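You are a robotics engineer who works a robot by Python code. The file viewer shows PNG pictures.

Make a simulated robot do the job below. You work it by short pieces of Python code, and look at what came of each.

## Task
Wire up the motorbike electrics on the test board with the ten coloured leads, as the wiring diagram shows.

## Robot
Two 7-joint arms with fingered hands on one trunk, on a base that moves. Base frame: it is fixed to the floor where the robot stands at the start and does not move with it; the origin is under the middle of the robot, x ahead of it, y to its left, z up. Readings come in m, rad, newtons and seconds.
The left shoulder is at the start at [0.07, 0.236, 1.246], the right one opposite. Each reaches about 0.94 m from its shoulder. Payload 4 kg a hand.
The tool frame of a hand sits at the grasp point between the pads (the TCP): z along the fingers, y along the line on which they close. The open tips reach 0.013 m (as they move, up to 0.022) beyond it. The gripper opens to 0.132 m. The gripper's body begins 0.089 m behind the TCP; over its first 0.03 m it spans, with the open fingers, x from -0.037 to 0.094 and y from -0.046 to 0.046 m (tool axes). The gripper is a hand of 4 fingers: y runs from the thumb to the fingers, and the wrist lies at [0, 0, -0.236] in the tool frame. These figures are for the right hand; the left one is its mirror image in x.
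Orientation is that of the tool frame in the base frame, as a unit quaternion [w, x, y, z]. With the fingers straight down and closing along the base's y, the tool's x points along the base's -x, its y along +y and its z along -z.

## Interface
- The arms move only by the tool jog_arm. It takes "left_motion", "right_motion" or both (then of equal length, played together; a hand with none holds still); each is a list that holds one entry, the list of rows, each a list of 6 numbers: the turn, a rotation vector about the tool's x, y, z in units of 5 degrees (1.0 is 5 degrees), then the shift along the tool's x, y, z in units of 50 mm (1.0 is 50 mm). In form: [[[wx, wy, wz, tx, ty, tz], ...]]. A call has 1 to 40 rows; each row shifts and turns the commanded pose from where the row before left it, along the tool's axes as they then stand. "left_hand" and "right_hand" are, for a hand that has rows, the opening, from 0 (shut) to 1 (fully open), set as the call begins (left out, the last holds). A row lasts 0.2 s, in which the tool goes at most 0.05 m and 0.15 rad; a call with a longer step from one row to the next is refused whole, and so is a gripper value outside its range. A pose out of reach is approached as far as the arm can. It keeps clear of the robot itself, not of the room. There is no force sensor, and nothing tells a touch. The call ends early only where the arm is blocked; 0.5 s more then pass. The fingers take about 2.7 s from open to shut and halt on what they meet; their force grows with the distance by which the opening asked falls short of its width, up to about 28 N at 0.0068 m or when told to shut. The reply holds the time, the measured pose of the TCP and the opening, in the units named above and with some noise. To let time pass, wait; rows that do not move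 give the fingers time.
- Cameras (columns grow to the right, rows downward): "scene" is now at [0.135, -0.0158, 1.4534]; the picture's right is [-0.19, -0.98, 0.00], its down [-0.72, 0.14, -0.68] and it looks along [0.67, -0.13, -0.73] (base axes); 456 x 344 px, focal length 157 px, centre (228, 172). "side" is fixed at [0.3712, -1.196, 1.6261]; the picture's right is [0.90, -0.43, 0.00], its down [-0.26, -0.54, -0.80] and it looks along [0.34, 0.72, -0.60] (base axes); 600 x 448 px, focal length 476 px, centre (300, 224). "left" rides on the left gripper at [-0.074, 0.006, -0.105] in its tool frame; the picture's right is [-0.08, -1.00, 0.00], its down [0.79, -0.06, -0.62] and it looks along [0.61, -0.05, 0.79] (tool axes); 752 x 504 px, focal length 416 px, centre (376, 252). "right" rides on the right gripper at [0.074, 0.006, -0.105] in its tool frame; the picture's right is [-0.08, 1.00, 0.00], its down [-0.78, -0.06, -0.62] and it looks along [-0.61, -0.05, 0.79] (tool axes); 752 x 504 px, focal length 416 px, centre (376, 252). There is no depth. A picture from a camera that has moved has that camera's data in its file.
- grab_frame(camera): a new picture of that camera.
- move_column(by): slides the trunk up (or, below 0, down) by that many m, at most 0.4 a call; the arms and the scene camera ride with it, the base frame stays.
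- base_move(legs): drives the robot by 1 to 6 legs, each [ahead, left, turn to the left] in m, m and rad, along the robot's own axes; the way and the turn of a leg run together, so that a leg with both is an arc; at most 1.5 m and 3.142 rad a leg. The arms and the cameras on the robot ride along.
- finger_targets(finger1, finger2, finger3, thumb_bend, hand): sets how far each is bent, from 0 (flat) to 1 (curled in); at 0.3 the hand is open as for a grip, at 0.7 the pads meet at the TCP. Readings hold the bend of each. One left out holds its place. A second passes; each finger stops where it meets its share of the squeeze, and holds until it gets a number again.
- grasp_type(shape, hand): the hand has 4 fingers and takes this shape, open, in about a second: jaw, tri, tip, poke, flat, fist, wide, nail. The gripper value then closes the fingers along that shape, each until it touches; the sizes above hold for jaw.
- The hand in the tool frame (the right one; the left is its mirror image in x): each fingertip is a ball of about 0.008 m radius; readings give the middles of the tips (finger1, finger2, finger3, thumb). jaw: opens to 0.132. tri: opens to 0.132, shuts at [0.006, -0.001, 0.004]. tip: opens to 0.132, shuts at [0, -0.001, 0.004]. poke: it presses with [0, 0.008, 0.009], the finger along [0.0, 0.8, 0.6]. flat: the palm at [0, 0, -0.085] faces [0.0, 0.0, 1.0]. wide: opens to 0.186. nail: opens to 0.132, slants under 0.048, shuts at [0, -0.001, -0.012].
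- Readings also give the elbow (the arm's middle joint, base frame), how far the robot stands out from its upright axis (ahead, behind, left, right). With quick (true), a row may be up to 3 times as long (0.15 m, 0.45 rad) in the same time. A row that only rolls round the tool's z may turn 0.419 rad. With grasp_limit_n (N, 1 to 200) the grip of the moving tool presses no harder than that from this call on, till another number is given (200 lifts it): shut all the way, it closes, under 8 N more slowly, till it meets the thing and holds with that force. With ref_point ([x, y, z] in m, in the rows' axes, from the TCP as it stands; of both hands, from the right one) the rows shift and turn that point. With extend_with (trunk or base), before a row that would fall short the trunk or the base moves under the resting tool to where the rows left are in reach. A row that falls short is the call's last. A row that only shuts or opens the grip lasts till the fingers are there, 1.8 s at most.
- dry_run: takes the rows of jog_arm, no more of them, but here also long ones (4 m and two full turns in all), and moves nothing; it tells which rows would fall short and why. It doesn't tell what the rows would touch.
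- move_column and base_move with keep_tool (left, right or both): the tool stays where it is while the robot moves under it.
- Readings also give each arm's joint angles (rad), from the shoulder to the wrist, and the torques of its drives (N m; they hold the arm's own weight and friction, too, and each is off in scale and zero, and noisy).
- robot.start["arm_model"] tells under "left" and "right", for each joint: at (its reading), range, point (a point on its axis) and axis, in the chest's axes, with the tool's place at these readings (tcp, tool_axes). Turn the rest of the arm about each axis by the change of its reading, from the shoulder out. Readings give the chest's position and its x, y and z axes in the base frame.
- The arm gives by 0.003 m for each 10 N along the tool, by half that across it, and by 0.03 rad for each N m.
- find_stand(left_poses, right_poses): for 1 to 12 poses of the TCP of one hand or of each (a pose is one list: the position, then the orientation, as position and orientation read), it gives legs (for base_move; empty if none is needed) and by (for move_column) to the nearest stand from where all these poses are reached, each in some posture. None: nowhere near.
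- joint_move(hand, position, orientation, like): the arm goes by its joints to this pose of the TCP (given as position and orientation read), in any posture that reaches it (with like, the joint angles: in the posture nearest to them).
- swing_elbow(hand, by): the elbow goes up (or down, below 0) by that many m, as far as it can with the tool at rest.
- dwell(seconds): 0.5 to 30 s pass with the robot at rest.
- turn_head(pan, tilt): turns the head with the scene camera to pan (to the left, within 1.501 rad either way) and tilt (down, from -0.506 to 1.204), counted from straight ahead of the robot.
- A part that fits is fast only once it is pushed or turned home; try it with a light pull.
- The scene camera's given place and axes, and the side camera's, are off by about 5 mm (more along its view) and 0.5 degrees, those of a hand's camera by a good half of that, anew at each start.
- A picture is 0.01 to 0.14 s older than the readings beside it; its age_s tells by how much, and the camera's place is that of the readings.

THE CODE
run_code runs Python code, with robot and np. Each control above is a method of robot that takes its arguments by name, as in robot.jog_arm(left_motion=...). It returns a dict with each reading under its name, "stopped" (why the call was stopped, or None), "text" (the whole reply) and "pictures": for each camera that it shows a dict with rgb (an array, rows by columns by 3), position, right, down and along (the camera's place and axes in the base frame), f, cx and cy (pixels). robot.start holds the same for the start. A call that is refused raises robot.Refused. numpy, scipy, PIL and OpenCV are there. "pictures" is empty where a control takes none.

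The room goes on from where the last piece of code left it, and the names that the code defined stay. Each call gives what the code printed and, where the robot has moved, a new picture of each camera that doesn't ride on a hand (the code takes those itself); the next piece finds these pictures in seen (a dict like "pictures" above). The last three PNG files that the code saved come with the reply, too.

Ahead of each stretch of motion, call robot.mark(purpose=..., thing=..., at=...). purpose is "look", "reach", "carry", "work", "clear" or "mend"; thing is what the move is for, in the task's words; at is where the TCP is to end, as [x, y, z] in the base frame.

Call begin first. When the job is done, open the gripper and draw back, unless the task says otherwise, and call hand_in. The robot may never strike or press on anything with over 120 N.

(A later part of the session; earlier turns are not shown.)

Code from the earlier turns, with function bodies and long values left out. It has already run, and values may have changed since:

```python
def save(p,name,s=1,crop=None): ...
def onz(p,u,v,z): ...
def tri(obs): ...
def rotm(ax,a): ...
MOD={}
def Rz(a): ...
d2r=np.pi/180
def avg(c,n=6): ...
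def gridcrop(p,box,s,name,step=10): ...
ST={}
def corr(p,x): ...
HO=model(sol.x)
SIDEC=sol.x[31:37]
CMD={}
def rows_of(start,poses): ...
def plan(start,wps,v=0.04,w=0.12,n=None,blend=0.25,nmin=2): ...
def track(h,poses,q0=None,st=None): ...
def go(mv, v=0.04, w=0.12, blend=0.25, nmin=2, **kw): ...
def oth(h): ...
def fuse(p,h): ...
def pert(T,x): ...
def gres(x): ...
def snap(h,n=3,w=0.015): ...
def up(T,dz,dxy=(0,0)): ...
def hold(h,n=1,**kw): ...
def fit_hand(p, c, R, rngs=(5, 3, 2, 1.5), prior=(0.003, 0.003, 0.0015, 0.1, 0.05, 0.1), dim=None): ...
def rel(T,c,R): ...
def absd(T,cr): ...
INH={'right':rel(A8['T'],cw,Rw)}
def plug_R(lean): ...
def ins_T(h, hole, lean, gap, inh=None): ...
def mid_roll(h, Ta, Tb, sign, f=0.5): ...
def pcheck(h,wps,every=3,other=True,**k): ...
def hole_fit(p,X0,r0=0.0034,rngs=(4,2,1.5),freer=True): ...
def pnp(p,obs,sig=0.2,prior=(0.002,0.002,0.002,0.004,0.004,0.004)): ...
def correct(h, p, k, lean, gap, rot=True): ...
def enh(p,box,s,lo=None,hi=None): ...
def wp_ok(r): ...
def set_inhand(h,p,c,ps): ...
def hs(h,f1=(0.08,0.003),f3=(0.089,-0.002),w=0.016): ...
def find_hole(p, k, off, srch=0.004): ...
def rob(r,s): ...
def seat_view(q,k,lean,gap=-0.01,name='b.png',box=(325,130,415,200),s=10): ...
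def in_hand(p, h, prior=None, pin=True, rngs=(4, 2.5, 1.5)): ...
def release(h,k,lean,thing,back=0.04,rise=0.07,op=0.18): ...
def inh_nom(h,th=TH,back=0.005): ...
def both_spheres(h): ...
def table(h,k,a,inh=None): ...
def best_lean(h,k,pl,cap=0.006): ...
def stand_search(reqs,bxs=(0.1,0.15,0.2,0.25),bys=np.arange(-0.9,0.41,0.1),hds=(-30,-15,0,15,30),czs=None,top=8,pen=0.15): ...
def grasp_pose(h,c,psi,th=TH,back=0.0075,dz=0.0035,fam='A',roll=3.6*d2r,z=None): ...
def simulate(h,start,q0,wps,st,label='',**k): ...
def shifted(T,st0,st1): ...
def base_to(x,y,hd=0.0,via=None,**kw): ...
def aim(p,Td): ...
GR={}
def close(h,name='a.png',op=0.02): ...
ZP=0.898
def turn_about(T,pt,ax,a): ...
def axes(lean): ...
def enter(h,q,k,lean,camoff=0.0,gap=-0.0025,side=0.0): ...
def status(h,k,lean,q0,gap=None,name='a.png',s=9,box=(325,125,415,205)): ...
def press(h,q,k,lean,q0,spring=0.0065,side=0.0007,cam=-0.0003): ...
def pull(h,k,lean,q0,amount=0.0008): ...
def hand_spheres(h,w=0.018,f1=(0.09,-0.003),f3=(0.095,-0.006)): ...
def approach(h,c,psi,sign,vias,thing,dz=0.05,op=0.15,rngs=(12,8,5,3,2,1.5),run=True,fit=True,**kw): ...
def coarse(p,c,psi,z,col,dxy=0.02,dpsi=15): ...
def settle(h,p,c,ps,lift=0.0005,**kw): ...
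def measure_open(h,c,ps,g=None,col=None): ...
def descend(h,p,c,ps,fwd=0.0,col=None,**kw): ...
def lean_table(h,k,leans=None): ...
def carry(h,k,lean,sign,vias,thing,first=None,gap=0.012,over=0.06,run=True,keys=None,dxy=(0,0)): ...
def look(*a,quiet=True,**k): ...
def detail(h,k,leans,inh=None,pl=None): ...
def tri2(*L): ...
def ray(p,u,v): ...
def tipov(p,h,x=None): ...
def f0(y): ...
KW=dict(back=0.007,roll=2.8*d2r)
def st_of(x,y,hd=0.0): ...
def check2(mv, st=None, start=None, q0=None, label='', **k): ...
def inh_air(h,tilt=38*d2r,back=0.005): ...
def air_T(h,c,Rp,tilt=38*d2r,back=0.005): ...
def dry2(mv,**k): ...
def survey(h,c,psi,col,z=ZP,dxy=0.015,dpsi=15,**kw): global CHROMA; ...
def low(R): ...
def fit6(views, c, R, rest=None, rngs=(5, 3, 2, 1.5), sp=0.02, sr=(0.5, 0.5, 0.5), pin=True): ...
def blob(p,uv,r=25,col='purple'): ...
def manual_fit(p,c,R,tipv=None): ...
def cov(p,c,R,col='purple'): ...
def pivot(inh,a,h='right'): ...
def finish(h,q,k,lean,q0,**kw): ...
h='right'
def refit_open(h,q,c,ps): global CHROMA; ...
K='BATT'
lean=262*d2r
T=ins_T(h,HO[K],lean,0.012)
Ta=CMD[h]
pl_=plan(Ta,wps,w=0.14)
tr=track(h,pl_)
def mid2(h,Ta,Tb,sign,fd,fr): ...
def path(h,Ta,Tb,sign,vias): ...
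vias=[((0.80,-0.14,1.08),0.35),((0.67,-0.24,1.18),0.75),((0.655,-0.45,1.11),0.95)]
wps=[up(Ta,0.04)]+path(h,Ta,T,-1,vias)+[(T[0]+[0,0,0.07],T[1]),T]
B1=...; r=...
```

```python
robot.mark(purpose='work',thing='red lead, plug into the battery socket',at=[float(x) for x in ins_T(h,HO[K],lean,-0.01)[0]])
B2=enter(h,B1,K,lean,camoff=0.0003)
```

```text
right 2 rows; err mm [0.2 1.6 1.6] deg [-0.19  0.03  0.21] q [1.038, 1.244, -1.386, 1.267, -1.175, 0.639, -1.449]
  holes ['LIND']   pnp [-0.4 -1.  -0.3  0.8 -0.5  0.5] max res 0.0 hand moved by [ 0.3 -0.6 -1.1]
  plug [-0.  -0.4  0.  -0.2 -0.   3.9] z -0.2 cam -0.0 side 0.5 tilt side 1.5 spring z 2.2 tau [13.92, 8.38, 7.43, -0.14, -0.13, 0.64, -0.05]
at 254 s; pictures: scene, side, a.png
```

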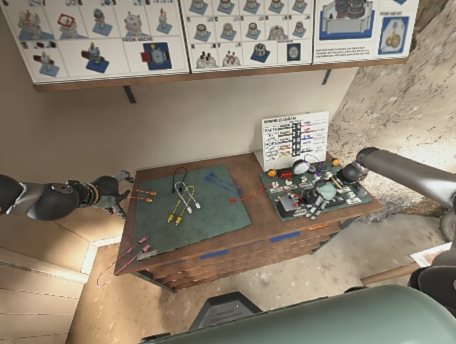

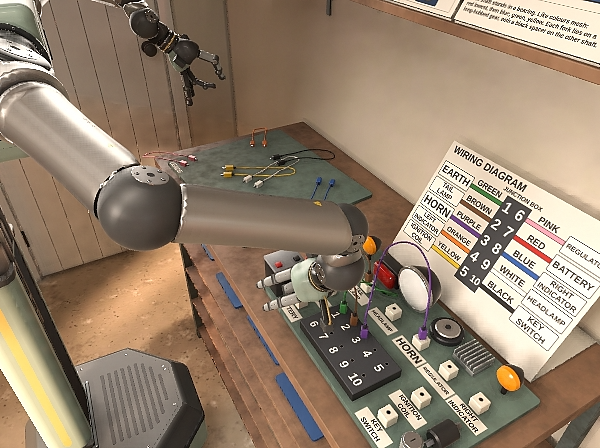

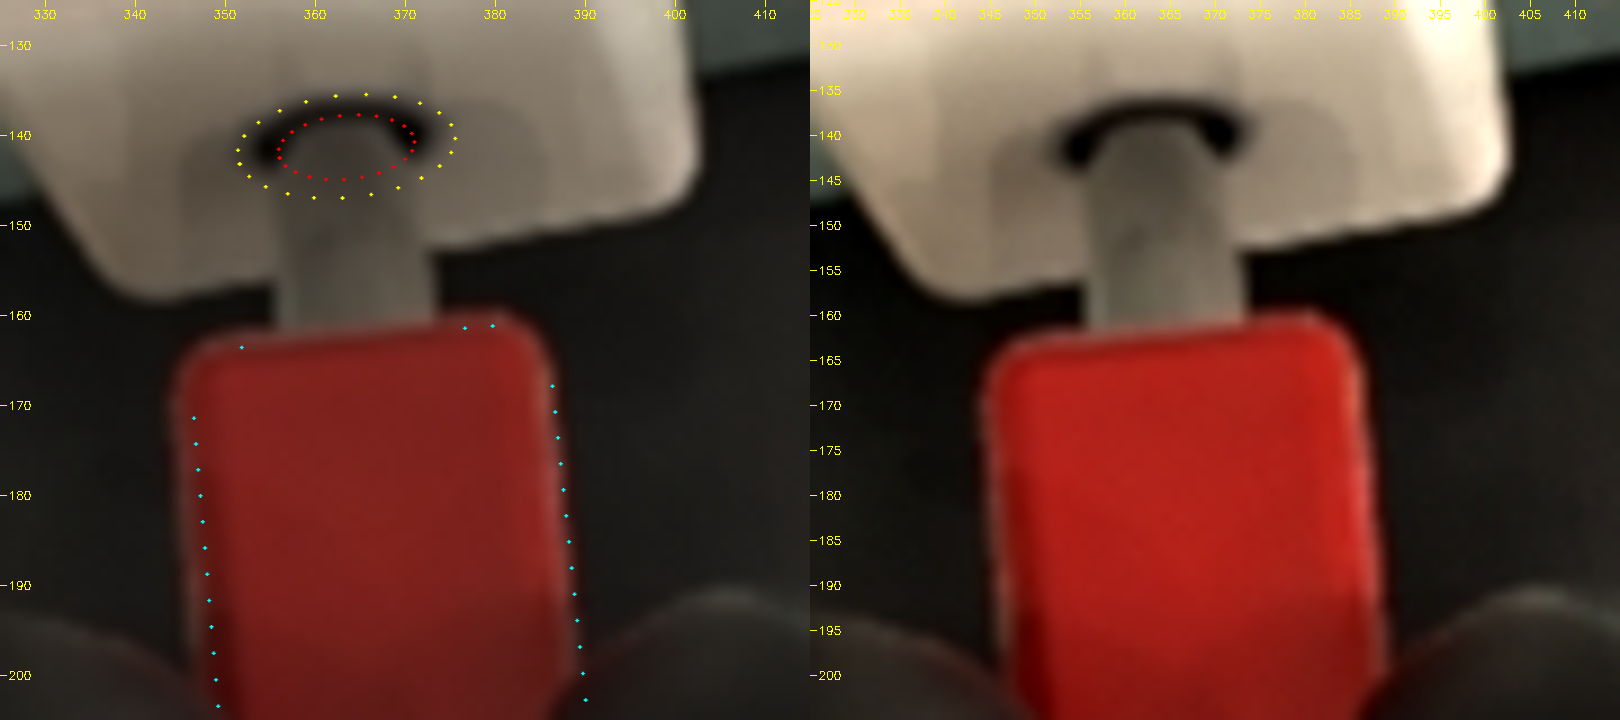

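```python
B3=finish(h,B2,K,lean,B2,side=0.0005,spring=0.0065,cam=-0.0002)
```

```text
right 8 rows; err mm [ 1.5 -0.7  6.8] deg [ 0.05 -0.27 -0.17] q [1.025, 1.215, -1.398, 1.211, -1.164, 0.656, -1.478]
  holes ['LIND']   pnp [ 1.2 -0.3  0.7  0.3  1.3  0.2] max res 0.01 hand moved by [-1.3  0.9 -0.4]
  plug [ 0.9 -0.4 -0.   0.   0.   2.4] z -12.6 cam 0.3 side -0.1 tilt side 0.1 spring z 6.0 tau [8.3, 5.6, 2.89, -0.72, 0.28, -1.58, -0.01]
right 4 rows; err mm [0.6 0.6 0.4] deg [-0.04  0.08  0.05] q [1.025, 1.227, -1.393, 1.234, -1.164, 0.648, -1.464]
  holes ['LIND']   pnp [ 0.2 -0.9  0.2  0.7  0.3  0.5] max res 0.0 hand moved by [-0.4  0.  -1. ]
  plug [ 0.8 -0.6  0.  -0.3  0.   4.7] z -11.3 cam 0.2 side 0.9 tilt side 2.3 spring z -1.1 tau [14.16, 8.89, 8.27, 0.51, 0.18, 0.93, -0.02]
at 257 s; pictures: scene, side, a.png
```

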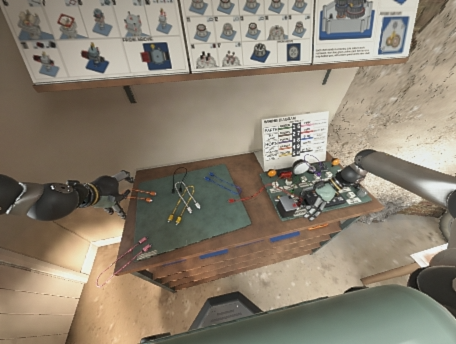

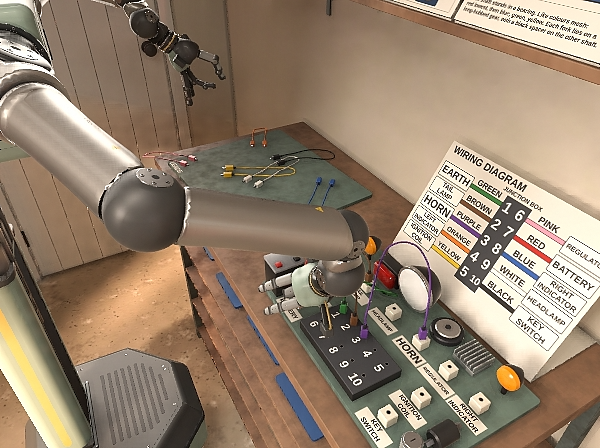

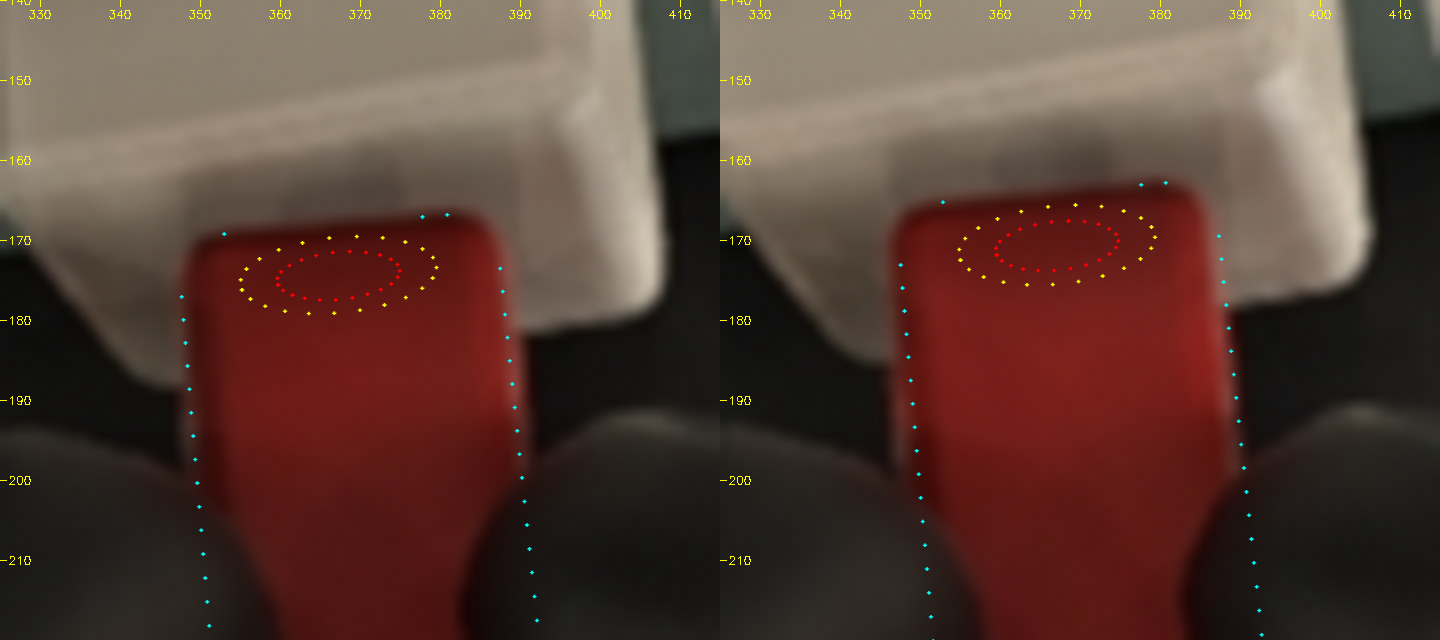

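```python
release(h,K,lean,'red lead, plug in the battery socket',back=0.03,rise=0.10)
q=snap(h);save(q['rgb'],'a.png');s_=avg('scene');gridcrop(s_,(190,160,290,230),10,'b.png',10)
```

```text
right 6 rows; err mm [ 0.3 -0.1  2.1] deg [-0.12  0.01  0.03] q [1.321, 1.333, -1.501, 1.297, -1.375, 0.695, -1.491]
at 260 s; pictures: scene, side, a.png, b.png
```

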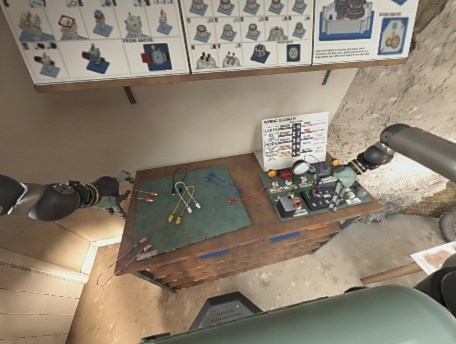

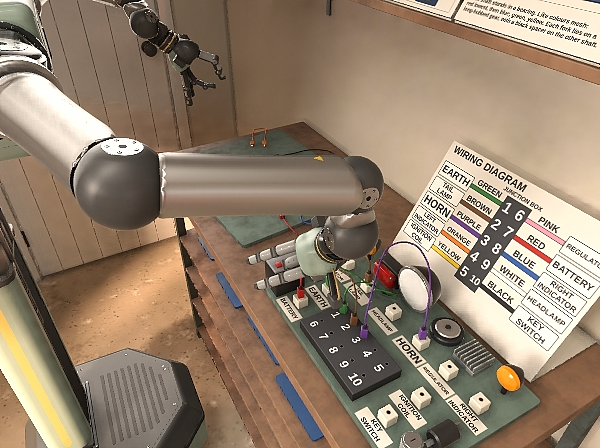

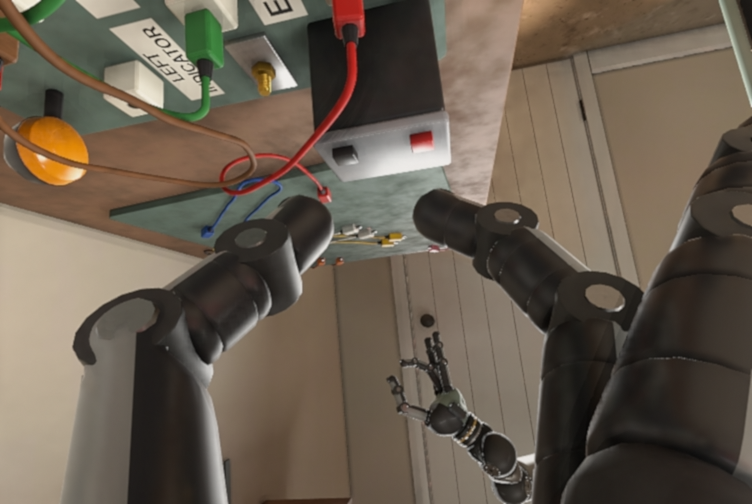

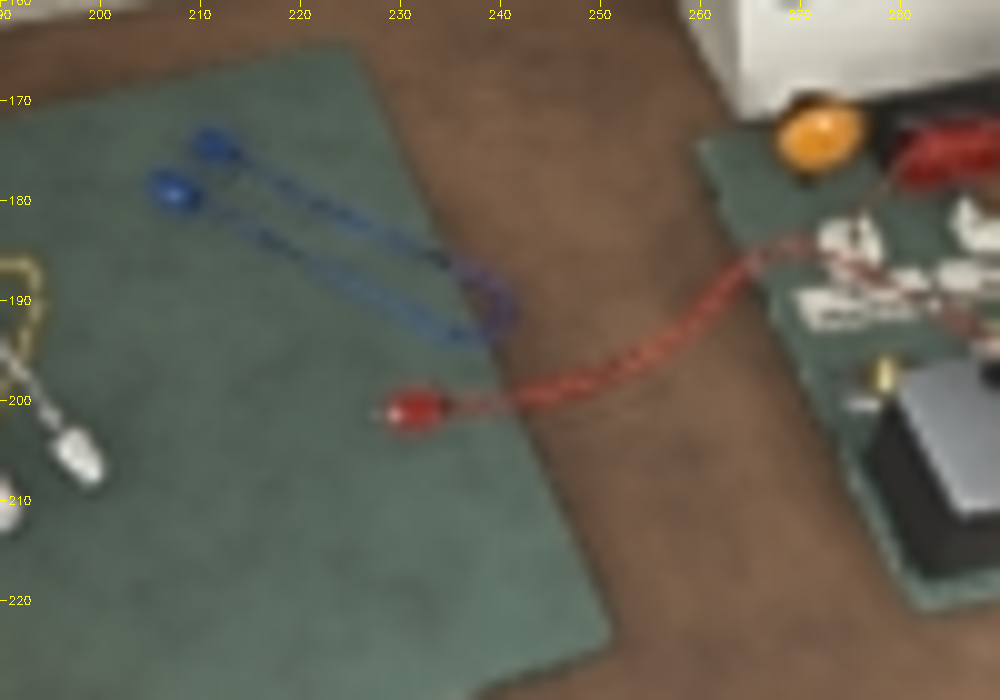

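```python
def curve3(pa,A,pb,B,order=True):
    # points of polyline A (picture a) matched to polyline B (picture b)
    B=np.array(B,float);Bd=np.concatenate([np.linspace(B[i],B[i+1],12) for i in range(len(B)-1)]);out=[]
    for u,v in A:
        R_=[tri([(pa,u,v),(pb,*w)]) for w in Bd];e=[np.linalg.norm(r[1][0])+np.linalg.norm(r[1][1])/2.5 for r in R_]
        idx=[i for i in range(len(e)) if e[i]<0.8 and e[i]<=min(e[max(0,i-3):i+4])] or [int(np.argmin(e))]
        out.append([np.round(R_[i][0],3).tolist() for i in idx]);print((u,v),out[-1],round(min(e),1))
    return out
XB=tri([(s_,231.7,201),(q,325,195)]);print(XB,onz(s_,231.7,201,ZP),onz(q,325,195,ZP))
o=curve3(s_,[(240,200.3),(248,198.5),(255,195),(262,188.5),(270,184.2),(280,188.5)],q,[(318,185),(300,165),(270,156),(240,160),(222,175),(235,192),(270,182),(310,145),(350,90),(352,40)])
print(onz(s_,228,201.4,ZP),onz(s_,236,200.6,ZP))
```

```text
(array([ 0.76  , -0.2572,  0.8972]), [array([-0.1, -0.8]), array([ 2.8, -2.1])]) [ 0.7547 -0.2568  0.898 ] [ 0.7644 -0.2535  0.898 ]
(240, 200.3) [[0.773, -0.306, 0.864]] 0.3
(248, 198.5) [[0.763, -0.345, 0.885]] 0.4
(255, 195) [[0.761, -0.379, 0.912], [0.762, -0.38, 0.91]] 0.1
(262, 188.5) [[0.787, -0.423, 0.923], [0.773, -0.416, 0.942]] 0.0
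(270, 184.2) [[0.787, -0.461, 0.951], [0.787, -0.461, 0.951], [0.778, -0.456, 0.962]] 0.1
(280, 188.5) [[0.746, -0.496, 0.96], [0.739, -0.49, 0.972]] 0.1
[ 0.7556 -0.2379  0.898 ] [ 0.7532 -0.2787  0.898 ]
at 260 s; pictures: none, as the robot has not moved
```

```python
c=np.array([0.757,-0.256]);ps=88*d2r;g=grasp_pose(h,c,ps,**KW);pre=up(g,0.055);Ta=CMD[h]
wp=path(h,Ta,pre,+1,[((0.70,-0.52,1.10),0.2),((0.745,-0.36,1.08),0.75)])+[pre];q1=check2({h:wp});check2({h:[g]},None,{h:pre},q1)
if dry2({h:wp+[g]}):
    robot.mark(purpose='reach',thing='red lead, plug for hole 7',at=[float(x) for x in g[0]])
    go({h:wp},w=0.14,right_hand=0.15);A1,c,ps=survey(h,c,ps,'red')
```

```text
right 24 rows err 0.0000 margin 0.11 room 0.060 mat @22 end 0.048 mat q [ 1.13  0.88 -1.55  1.51 -0.67  0.43  2.24]
   arm-arm 0.341 @0 end 0.341
 right 2 rows err 0.0000 margin 0.80 room 0.020 mat @0 end -0.007 mat q [ 1.05  0.81 -1.58  1.38 -0.61  0.46  2.16]
   arm-arm 0.341 @0 end 0.341
25 rows: every row is in reach
right 24 rows; err mm [0.7 1.2 1. ] deg [ 0.1  -0.05  0.05] q [0.867, 0.827, -1.098, 1.477, -0.969, 0.3, 2.066]
  plug [ 0.7642 -0.2506  0.898 ] 86.4 rms 0.48 score 24.2 [144.  43.  39.]
  idle tip at [ 0.8636 -0.2906  0.8986]
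at 266 s; pictures: scene, side, a.png
```

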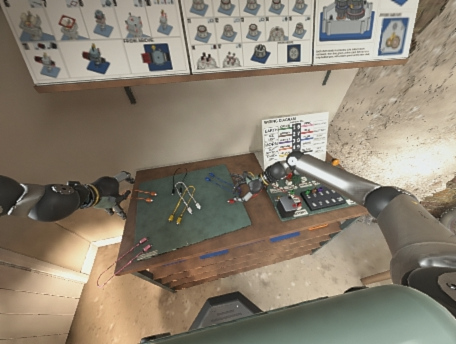

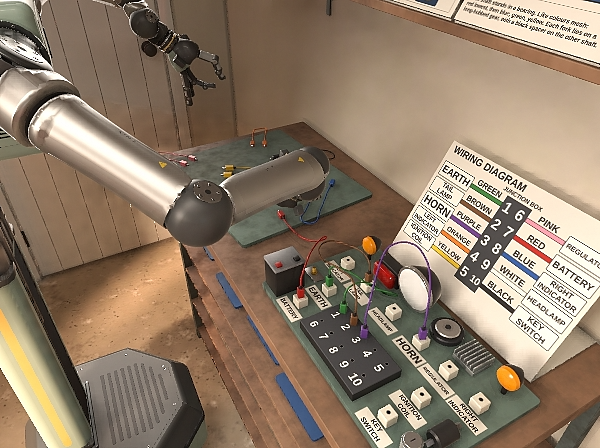

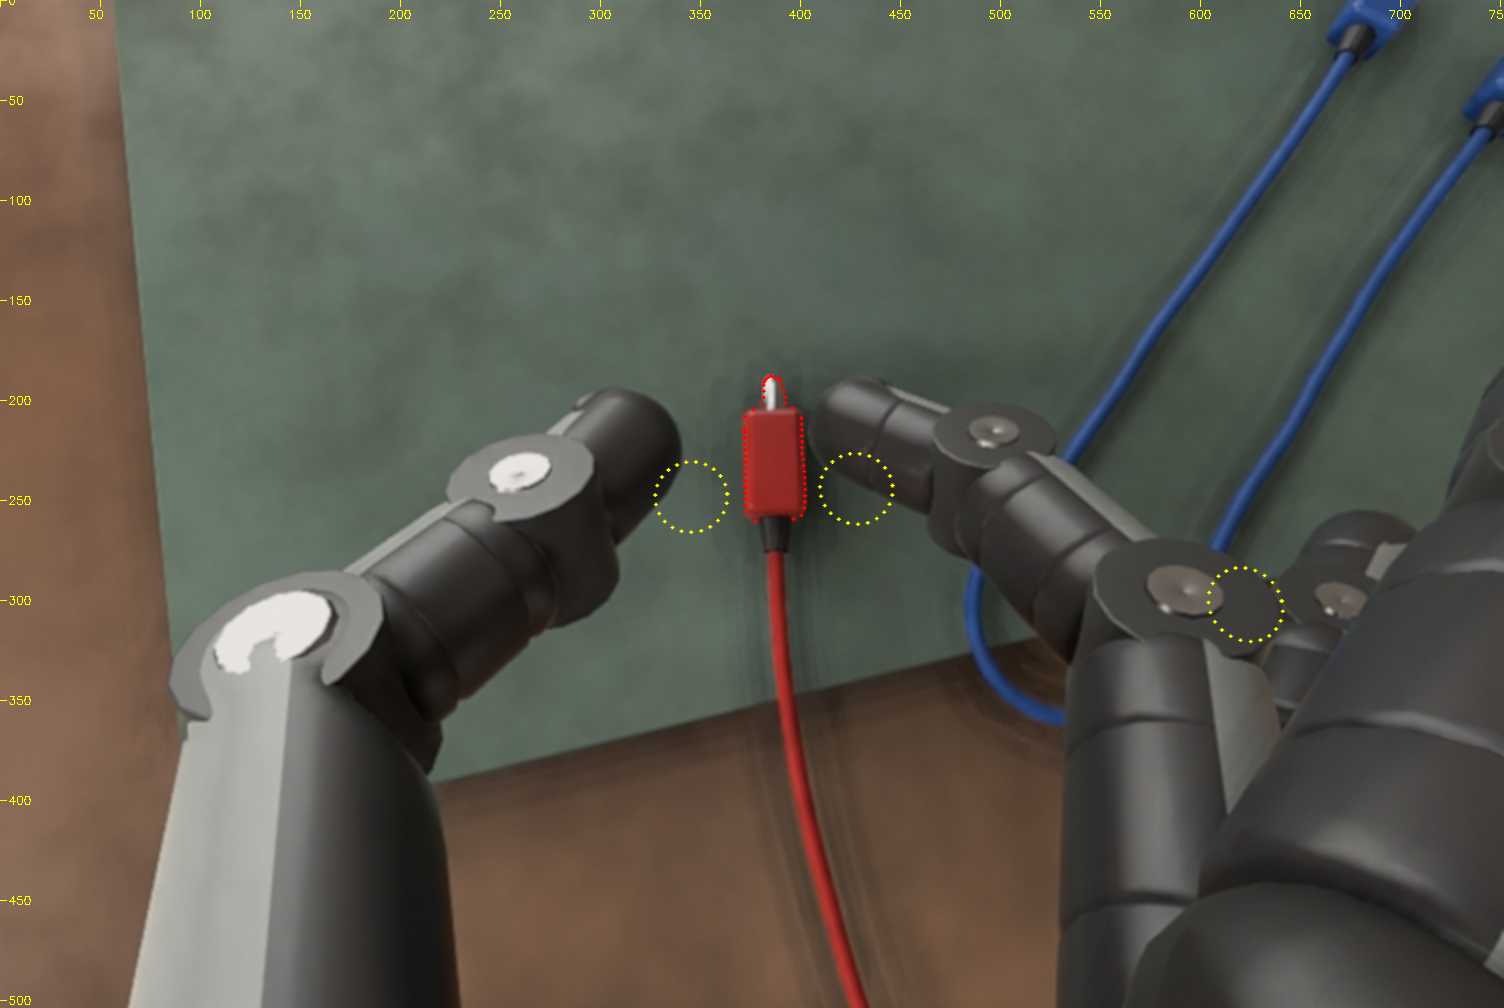

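```python
def descend2(h,p,c,ps,dz=0.003,**kw):
    g=grasp_pose(h,c,ps,dz=dz,**kw);T=aim(p,g)
    go({h:[up(T,0.014),T]},v=0.016);q=snap(h);print('  at',np.round((q['T'][0]-g[0])*1000,1),'tau',ST[h+'_joint torques'])
    d=refit_open(h,q,c,ps);return q,d,GR[h][1]['rms']
A7,d,rms=descend2(h,A1,c,ps,**KW)
if -8.3<d[0]<-4.8 and abs(d[1])<2 and d[2]<4.8 and rms<0.5:q=close(h)
```

```text
right 6 rows; err mm [1.7 0.5 2.7] deg [-0.15 -0.43  0.2 ] q [0.819, 0.752, -1.131, 1.33, -0.904, 0.304, 1.974]
  at [ 0.9 -0.6  1.6] tau [16.3, 5.76, 7.17, 2.29, 0.57, 0.02, 0.1]
  open fit [ 0.764  -0.2505  0.898 ] 88.6 0.53 size z 0.9012
  pinch in plug frame mm [-7.7 -0.8  4.6]
at 268 s; pictures: scene, side, b.png
```

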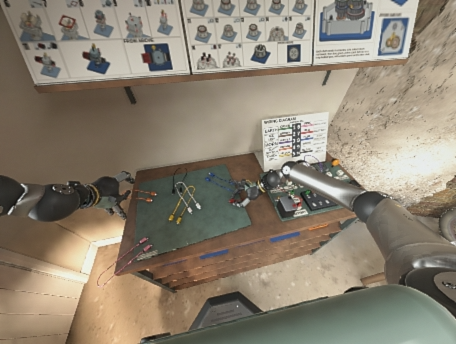

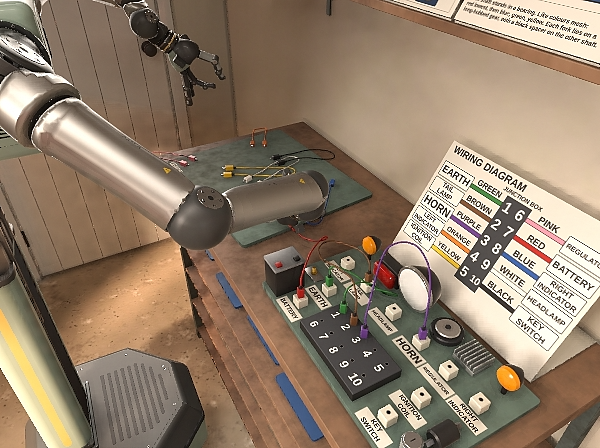

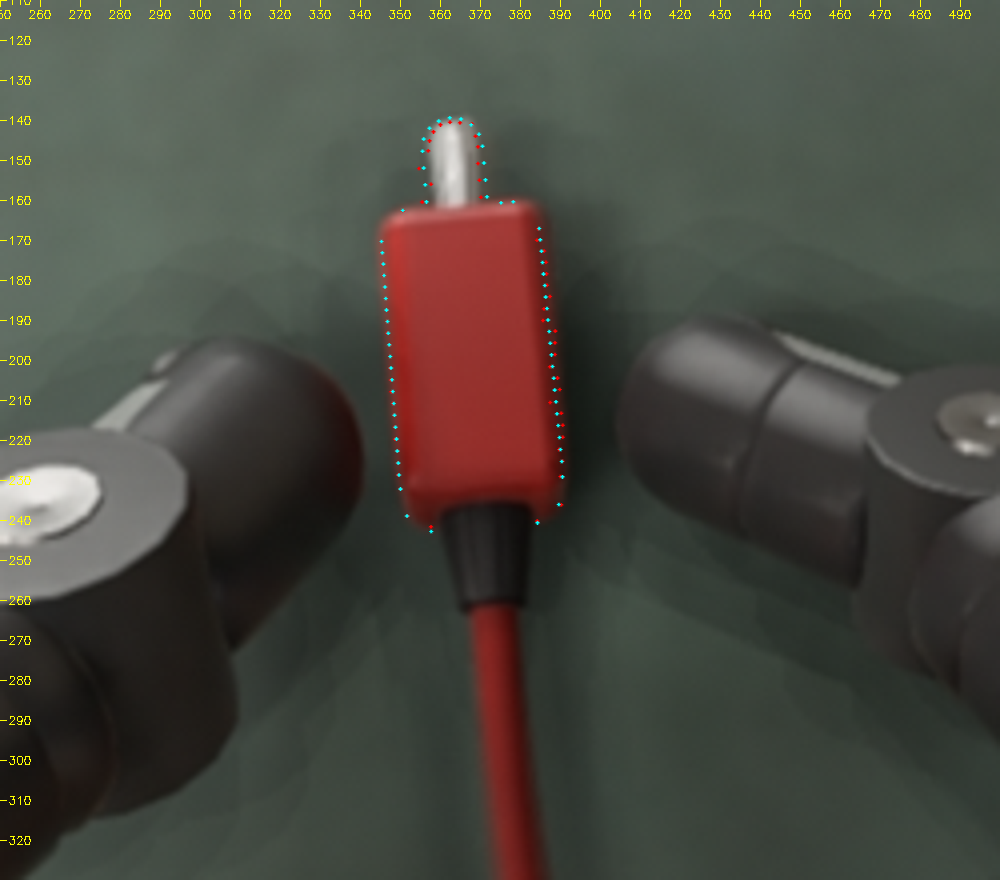

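```python
q=close(h,'b.png')
K='J7';lean=228*d2r;detail(h,K,[215,228,240],INH[h])
def carry2(h,k,lean,sign,vias,thing,first=0.04,over=0.07,dxy=(0,0),gap=0.012,other=None,run=True,v=0.04):
    T=ins_T(h,HO[k],lean,gap);Ta=CMD[h]
    mv={h:([up(Ta,first)] if first else [])+path(h,Ta,T,sign,vias)+[(T[0]+[dxy[0],dxy[1],over],mid_roll(h,Ta,T,sign,0.99)),T]}
    if other:mv[oth(h)]=other
    check2(mv)
    if not(dry2(mv) and run):return None
    robot.mark(purpose='carry',thing=thing,at=[float(x) for x in T[0]])
    r=go(mv,w=0.14,v=v)
    return None if r['stopped'] else look(h,k,srch=0.006)
if 0.0085<ST['right_opening']<0.013:
    B1=carry2(h,K,lean,-1,[((0.73,-0.36,1.06),0.25),((0.67,-0.55,1.09),0.75)],'red lead, plug to hole 7',dxy=(-0.01,0))
```

```text
closed: open 0.0085 [-1.  -0.4 -0.  -0.7  0.   2.5] rms 0.30 bias 0.33
r J7 215 (np.float64(0.0084), 'jbox') {} later: {'J8': -9}
r J7 228 (np.float64(0.0084), 'jbox') {} later: {'J8': -4}
r J7 240 (np.float64(0.0084), 'jbox') {} later: {'J8': 0}
at 274 s; pictures: scene, side, b.png
```

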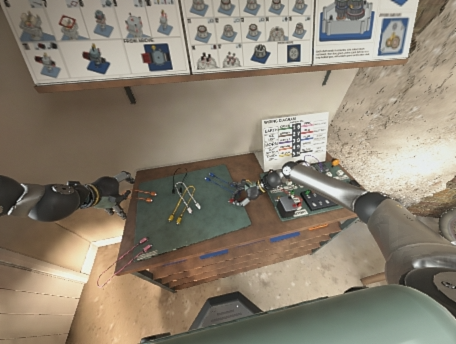

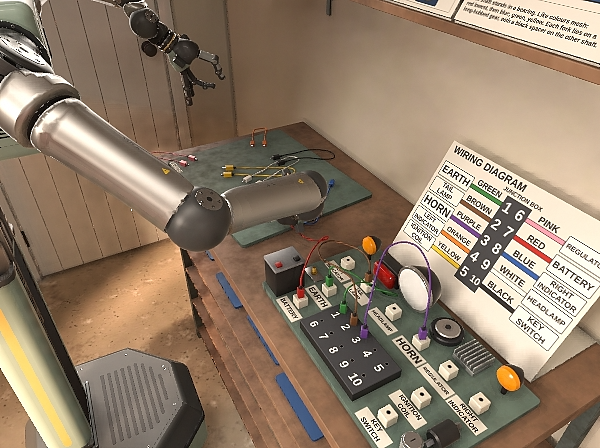

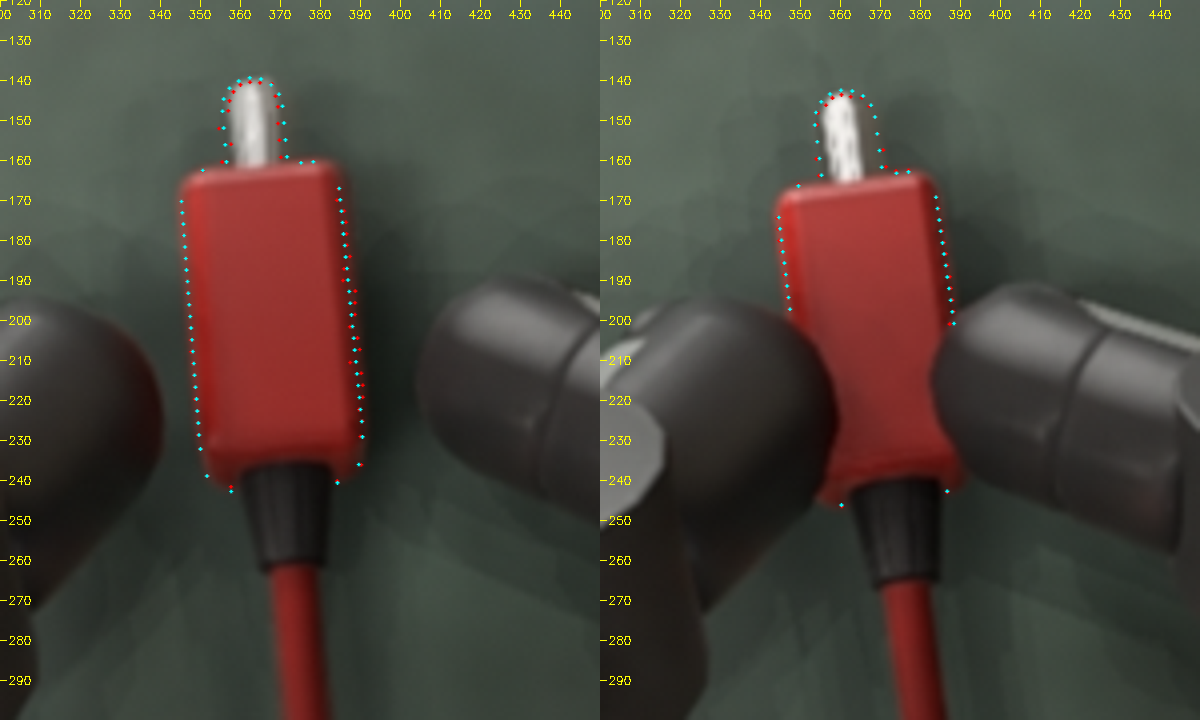

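```python
B1=carry2(h,K,lean,-1,[((0.73,-0.36,1.06),0.25),((0.67,-0.55,1.09),0.75)],'red lead, plug to hole 7',dxy=(-0.01,0));print(ST['right_opening'])
```

```text
right 23 rows err 0.0000 margin 0.54 room 0.037 rJ2 @21 end 0.028 rJ3 q [ 0.92  1.48 -1.43  1.32 -0.69  0.68 -0.83]
   arm-arm 0.341 @0 end 0.341
23 rows: every row is in reach
right 23 rows; err mm [1.2 0.5 1.4] deg [-0.17 -0.14 -0.21] q [0.712, 1.497, -1.183, 1.349, -0.714, 0.656, -0.843]
  holes
['J4', 'J6', 'J7', 'J8']
  pnp [ 0.3 -0.1  0.1 -0.   1.4  0.7] max res 0.07 hand moved by [-0.3  0.4 -0.1]
  plug [-0.6 -0.5 -0.   2.2 -0.   0.8] 0.45 tip-hole [ 0.4  1.2 13.1] toward cam -1.2 side -0.6 tilt [-1.2  1. ]
0.0067
at 280 s; pictures: scene, side, a.png
```

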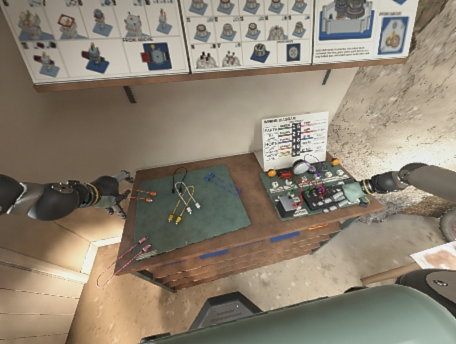

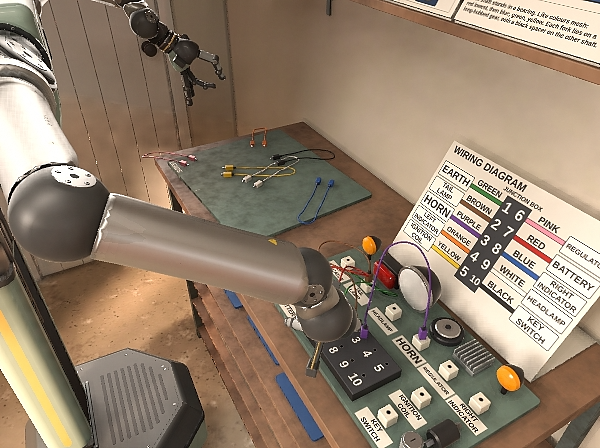

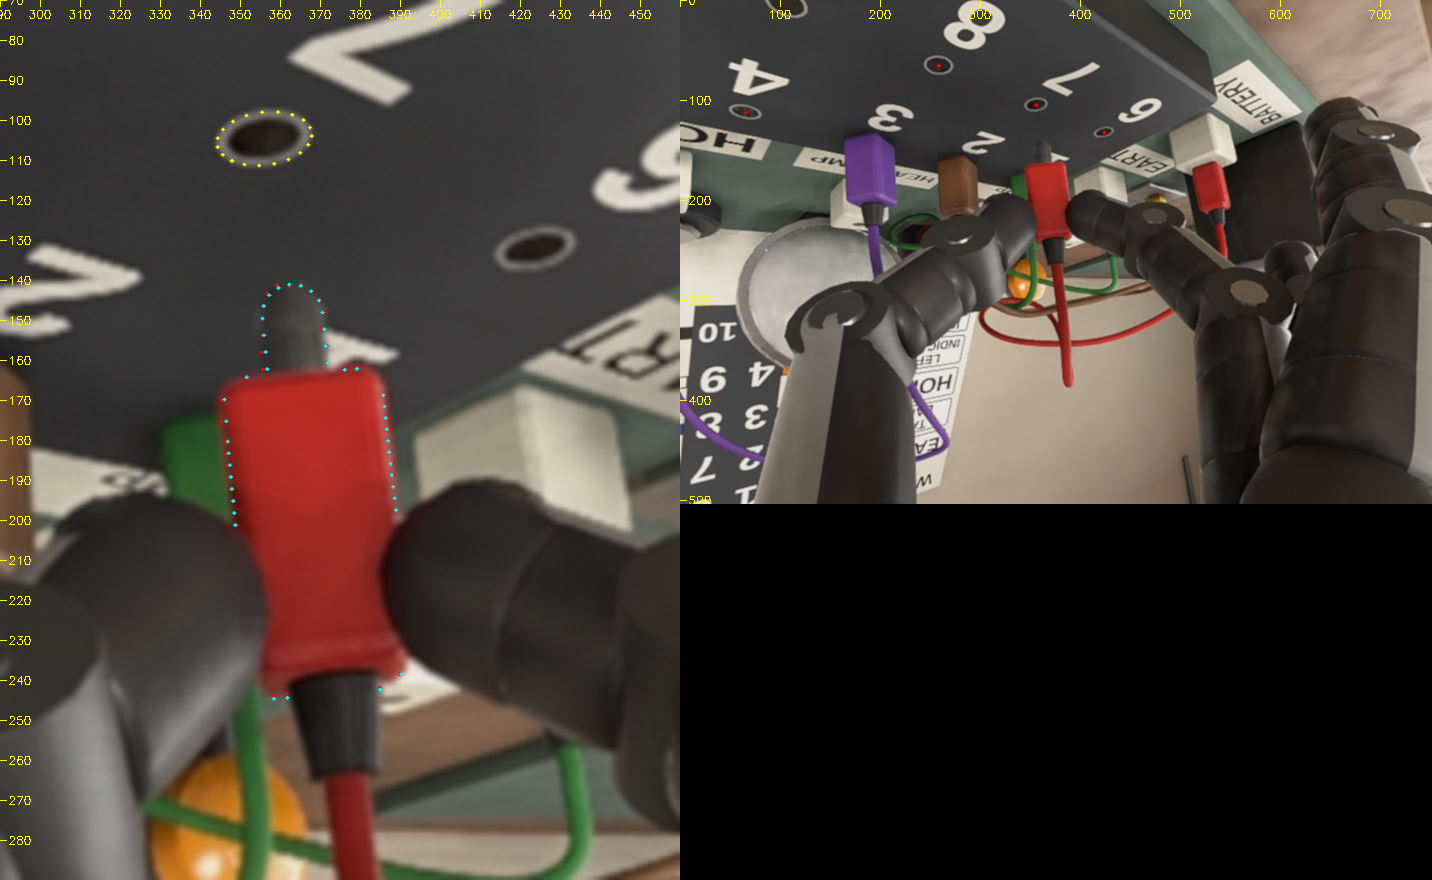

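```python
robot.mark(purpose='work',thing='red lead, plug into hole 7',at=[float(x) for x in ins_T(h,HO[K],lean,-0.01)[0]])
B2=enter(h,B1,K,lean,camoff=0.0004)
```

```text
right 4 rows; err mm [1.9 0.7 3.5] deg [-0.26  0.15  0.01] q [0.719, 1.456, -1.196, 1.29, -0.749, 0.668, -0.948]
  holes ['HEAD', 'J4', 'J6', 'J8', 'J9']   pnp [-0.4 -1.4 -0.2  0.9  3.4  0.8] max res 0.2 hand moved by [-0.5 -0.3 -1.4]
  plug [-1.1 -0.8 -0.   2.6 -0.   0.1] z -1.5 cam 0.7 side -0.1 tilt side -0.8 spring z 0.6 tau [9.66, 14.83, 7.28, -0.81, 0.3, 0.33, -0.03]
at 282 s; pictures: scene, side, a.png
```

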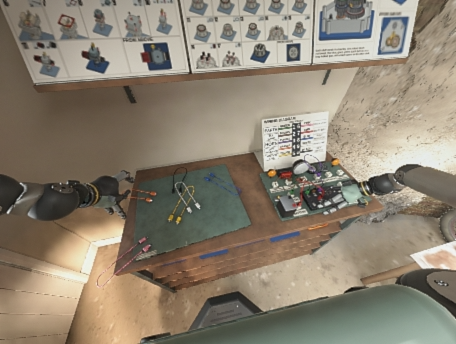

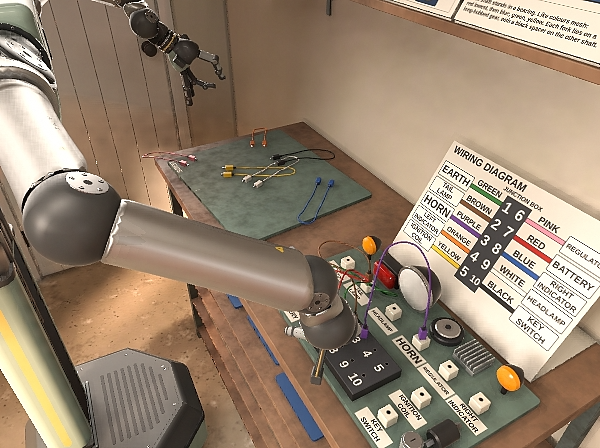

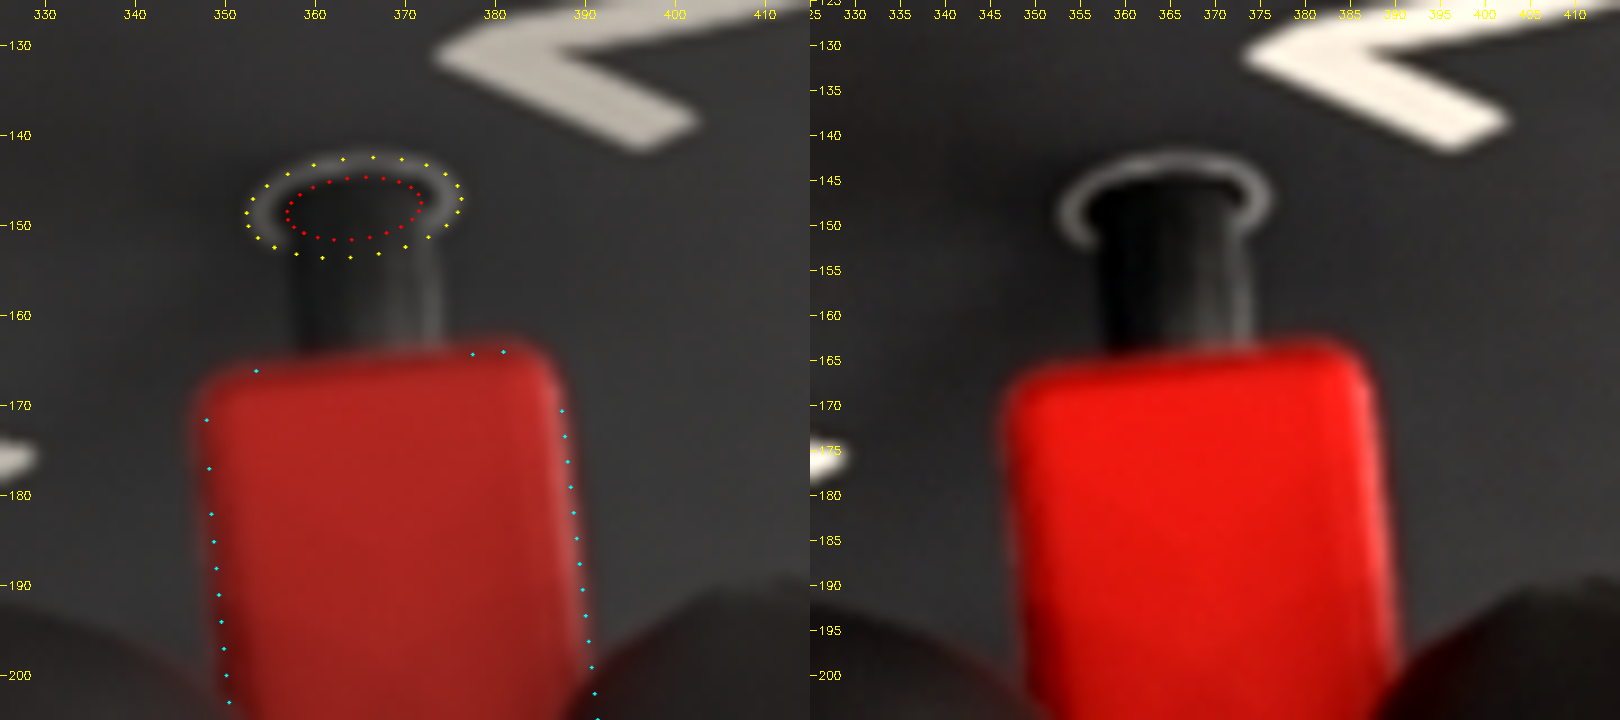

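```python
B3=finish(h,B2,K,lean,B1,side=0.0002,spring=0.007,cam=-0.0002)
```

```text
right 7 rows; err mm [1.9 0.3 6.8] deg [ 0.03 -0.52  0.08] q [0.826, 1.44, -1.351, 1.265, -0.686, 0.693, -0.929]
  holes ['HEAD', 'J8', 'J9']   pnp [-4.2  0.9 -0.1 -0.1 34.1 13.1] max res 0.12 hand moved by [-0.1  0.   0.9]
  plug [-0.4 -1.7  0.   1.5 -0.   0.9] z -12.3 cam -0.2 side -0.8 tilt side -0.9 spring z 6.4 tau [6.22, 10.43, 3.72, -1.28, -0.18, -1.28, -0.03]
right 4 rows; err mm [1.  0.6 0.6] deg [-0.16 -0.04 -0.03] q [0.827, 1.454, -1.346, 1.286, -0.691, 0.682, -0.92]
  holes ['J8', 'J9']   pnp [ 0.1  0.   0.4  0.6  0.4 -0.6] max res 0.02 hand moved by [ 0.1  0.4 -0.1]
  plug [-1.1 -0.9 -0.   2.9 -0.   0.6] z -10.1 cam 0.1 side -0.1 tilt side -0.2 spring z -0.8 tau [10.38, 14.26, 8.68, -1.15, 0.77, 0.74, -0.04]
at 285 s; pictures: scene, side, a.png
```

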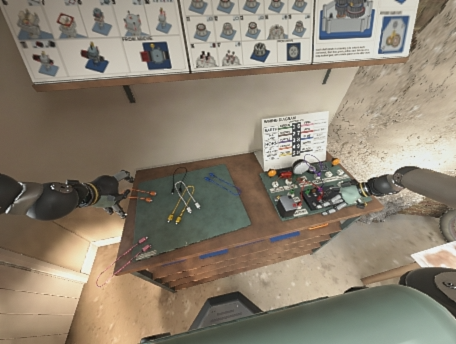

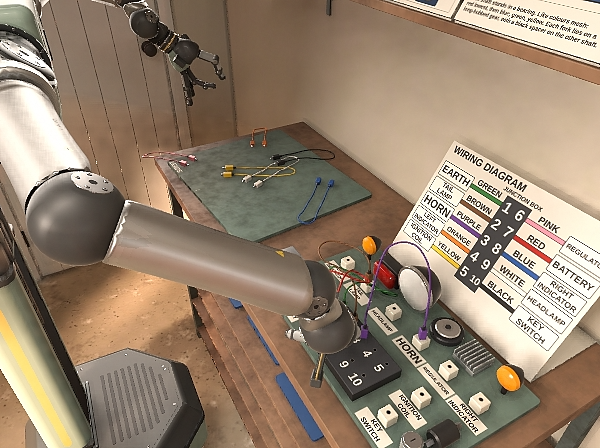

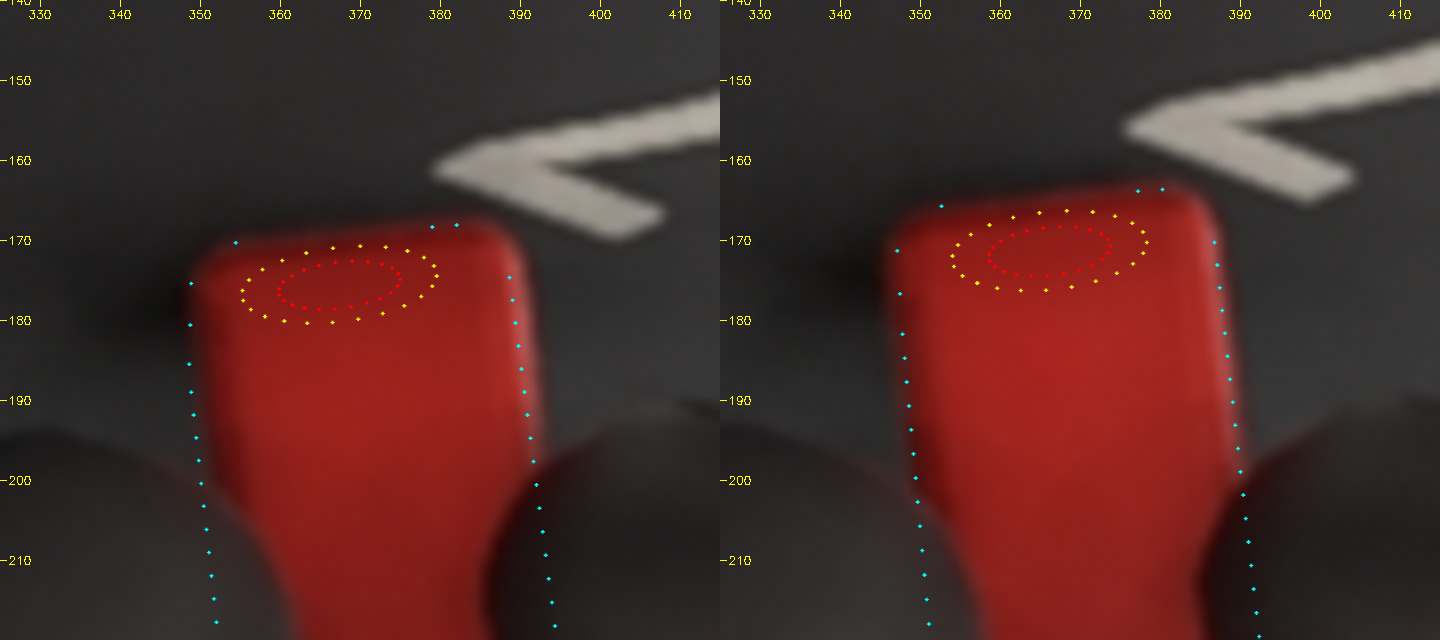

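```python
release(h,K,lean,'red lead, plug in hole 7',back=0.055,rise=0.09)
q=snap(h);save(q['rgb'],'a.png');a=corr(avg('side'),SIDEC);gridcrop(a,(270,215,480,400),6,'b.png',20);s_=avg('scene');gridcrop(s_,(255,140,365,225),10,'c.png',10)
```

```text
right 6 rows; err mm [0.9 1.8 0.1] deg [-0.24 -0.12 -0.01] q [0.897, 1.63, -1.257, 1.356, -0.916, 0.759, -1.009]
at 288 s; pictures: scene, side, a.png, b.png, c.png
```

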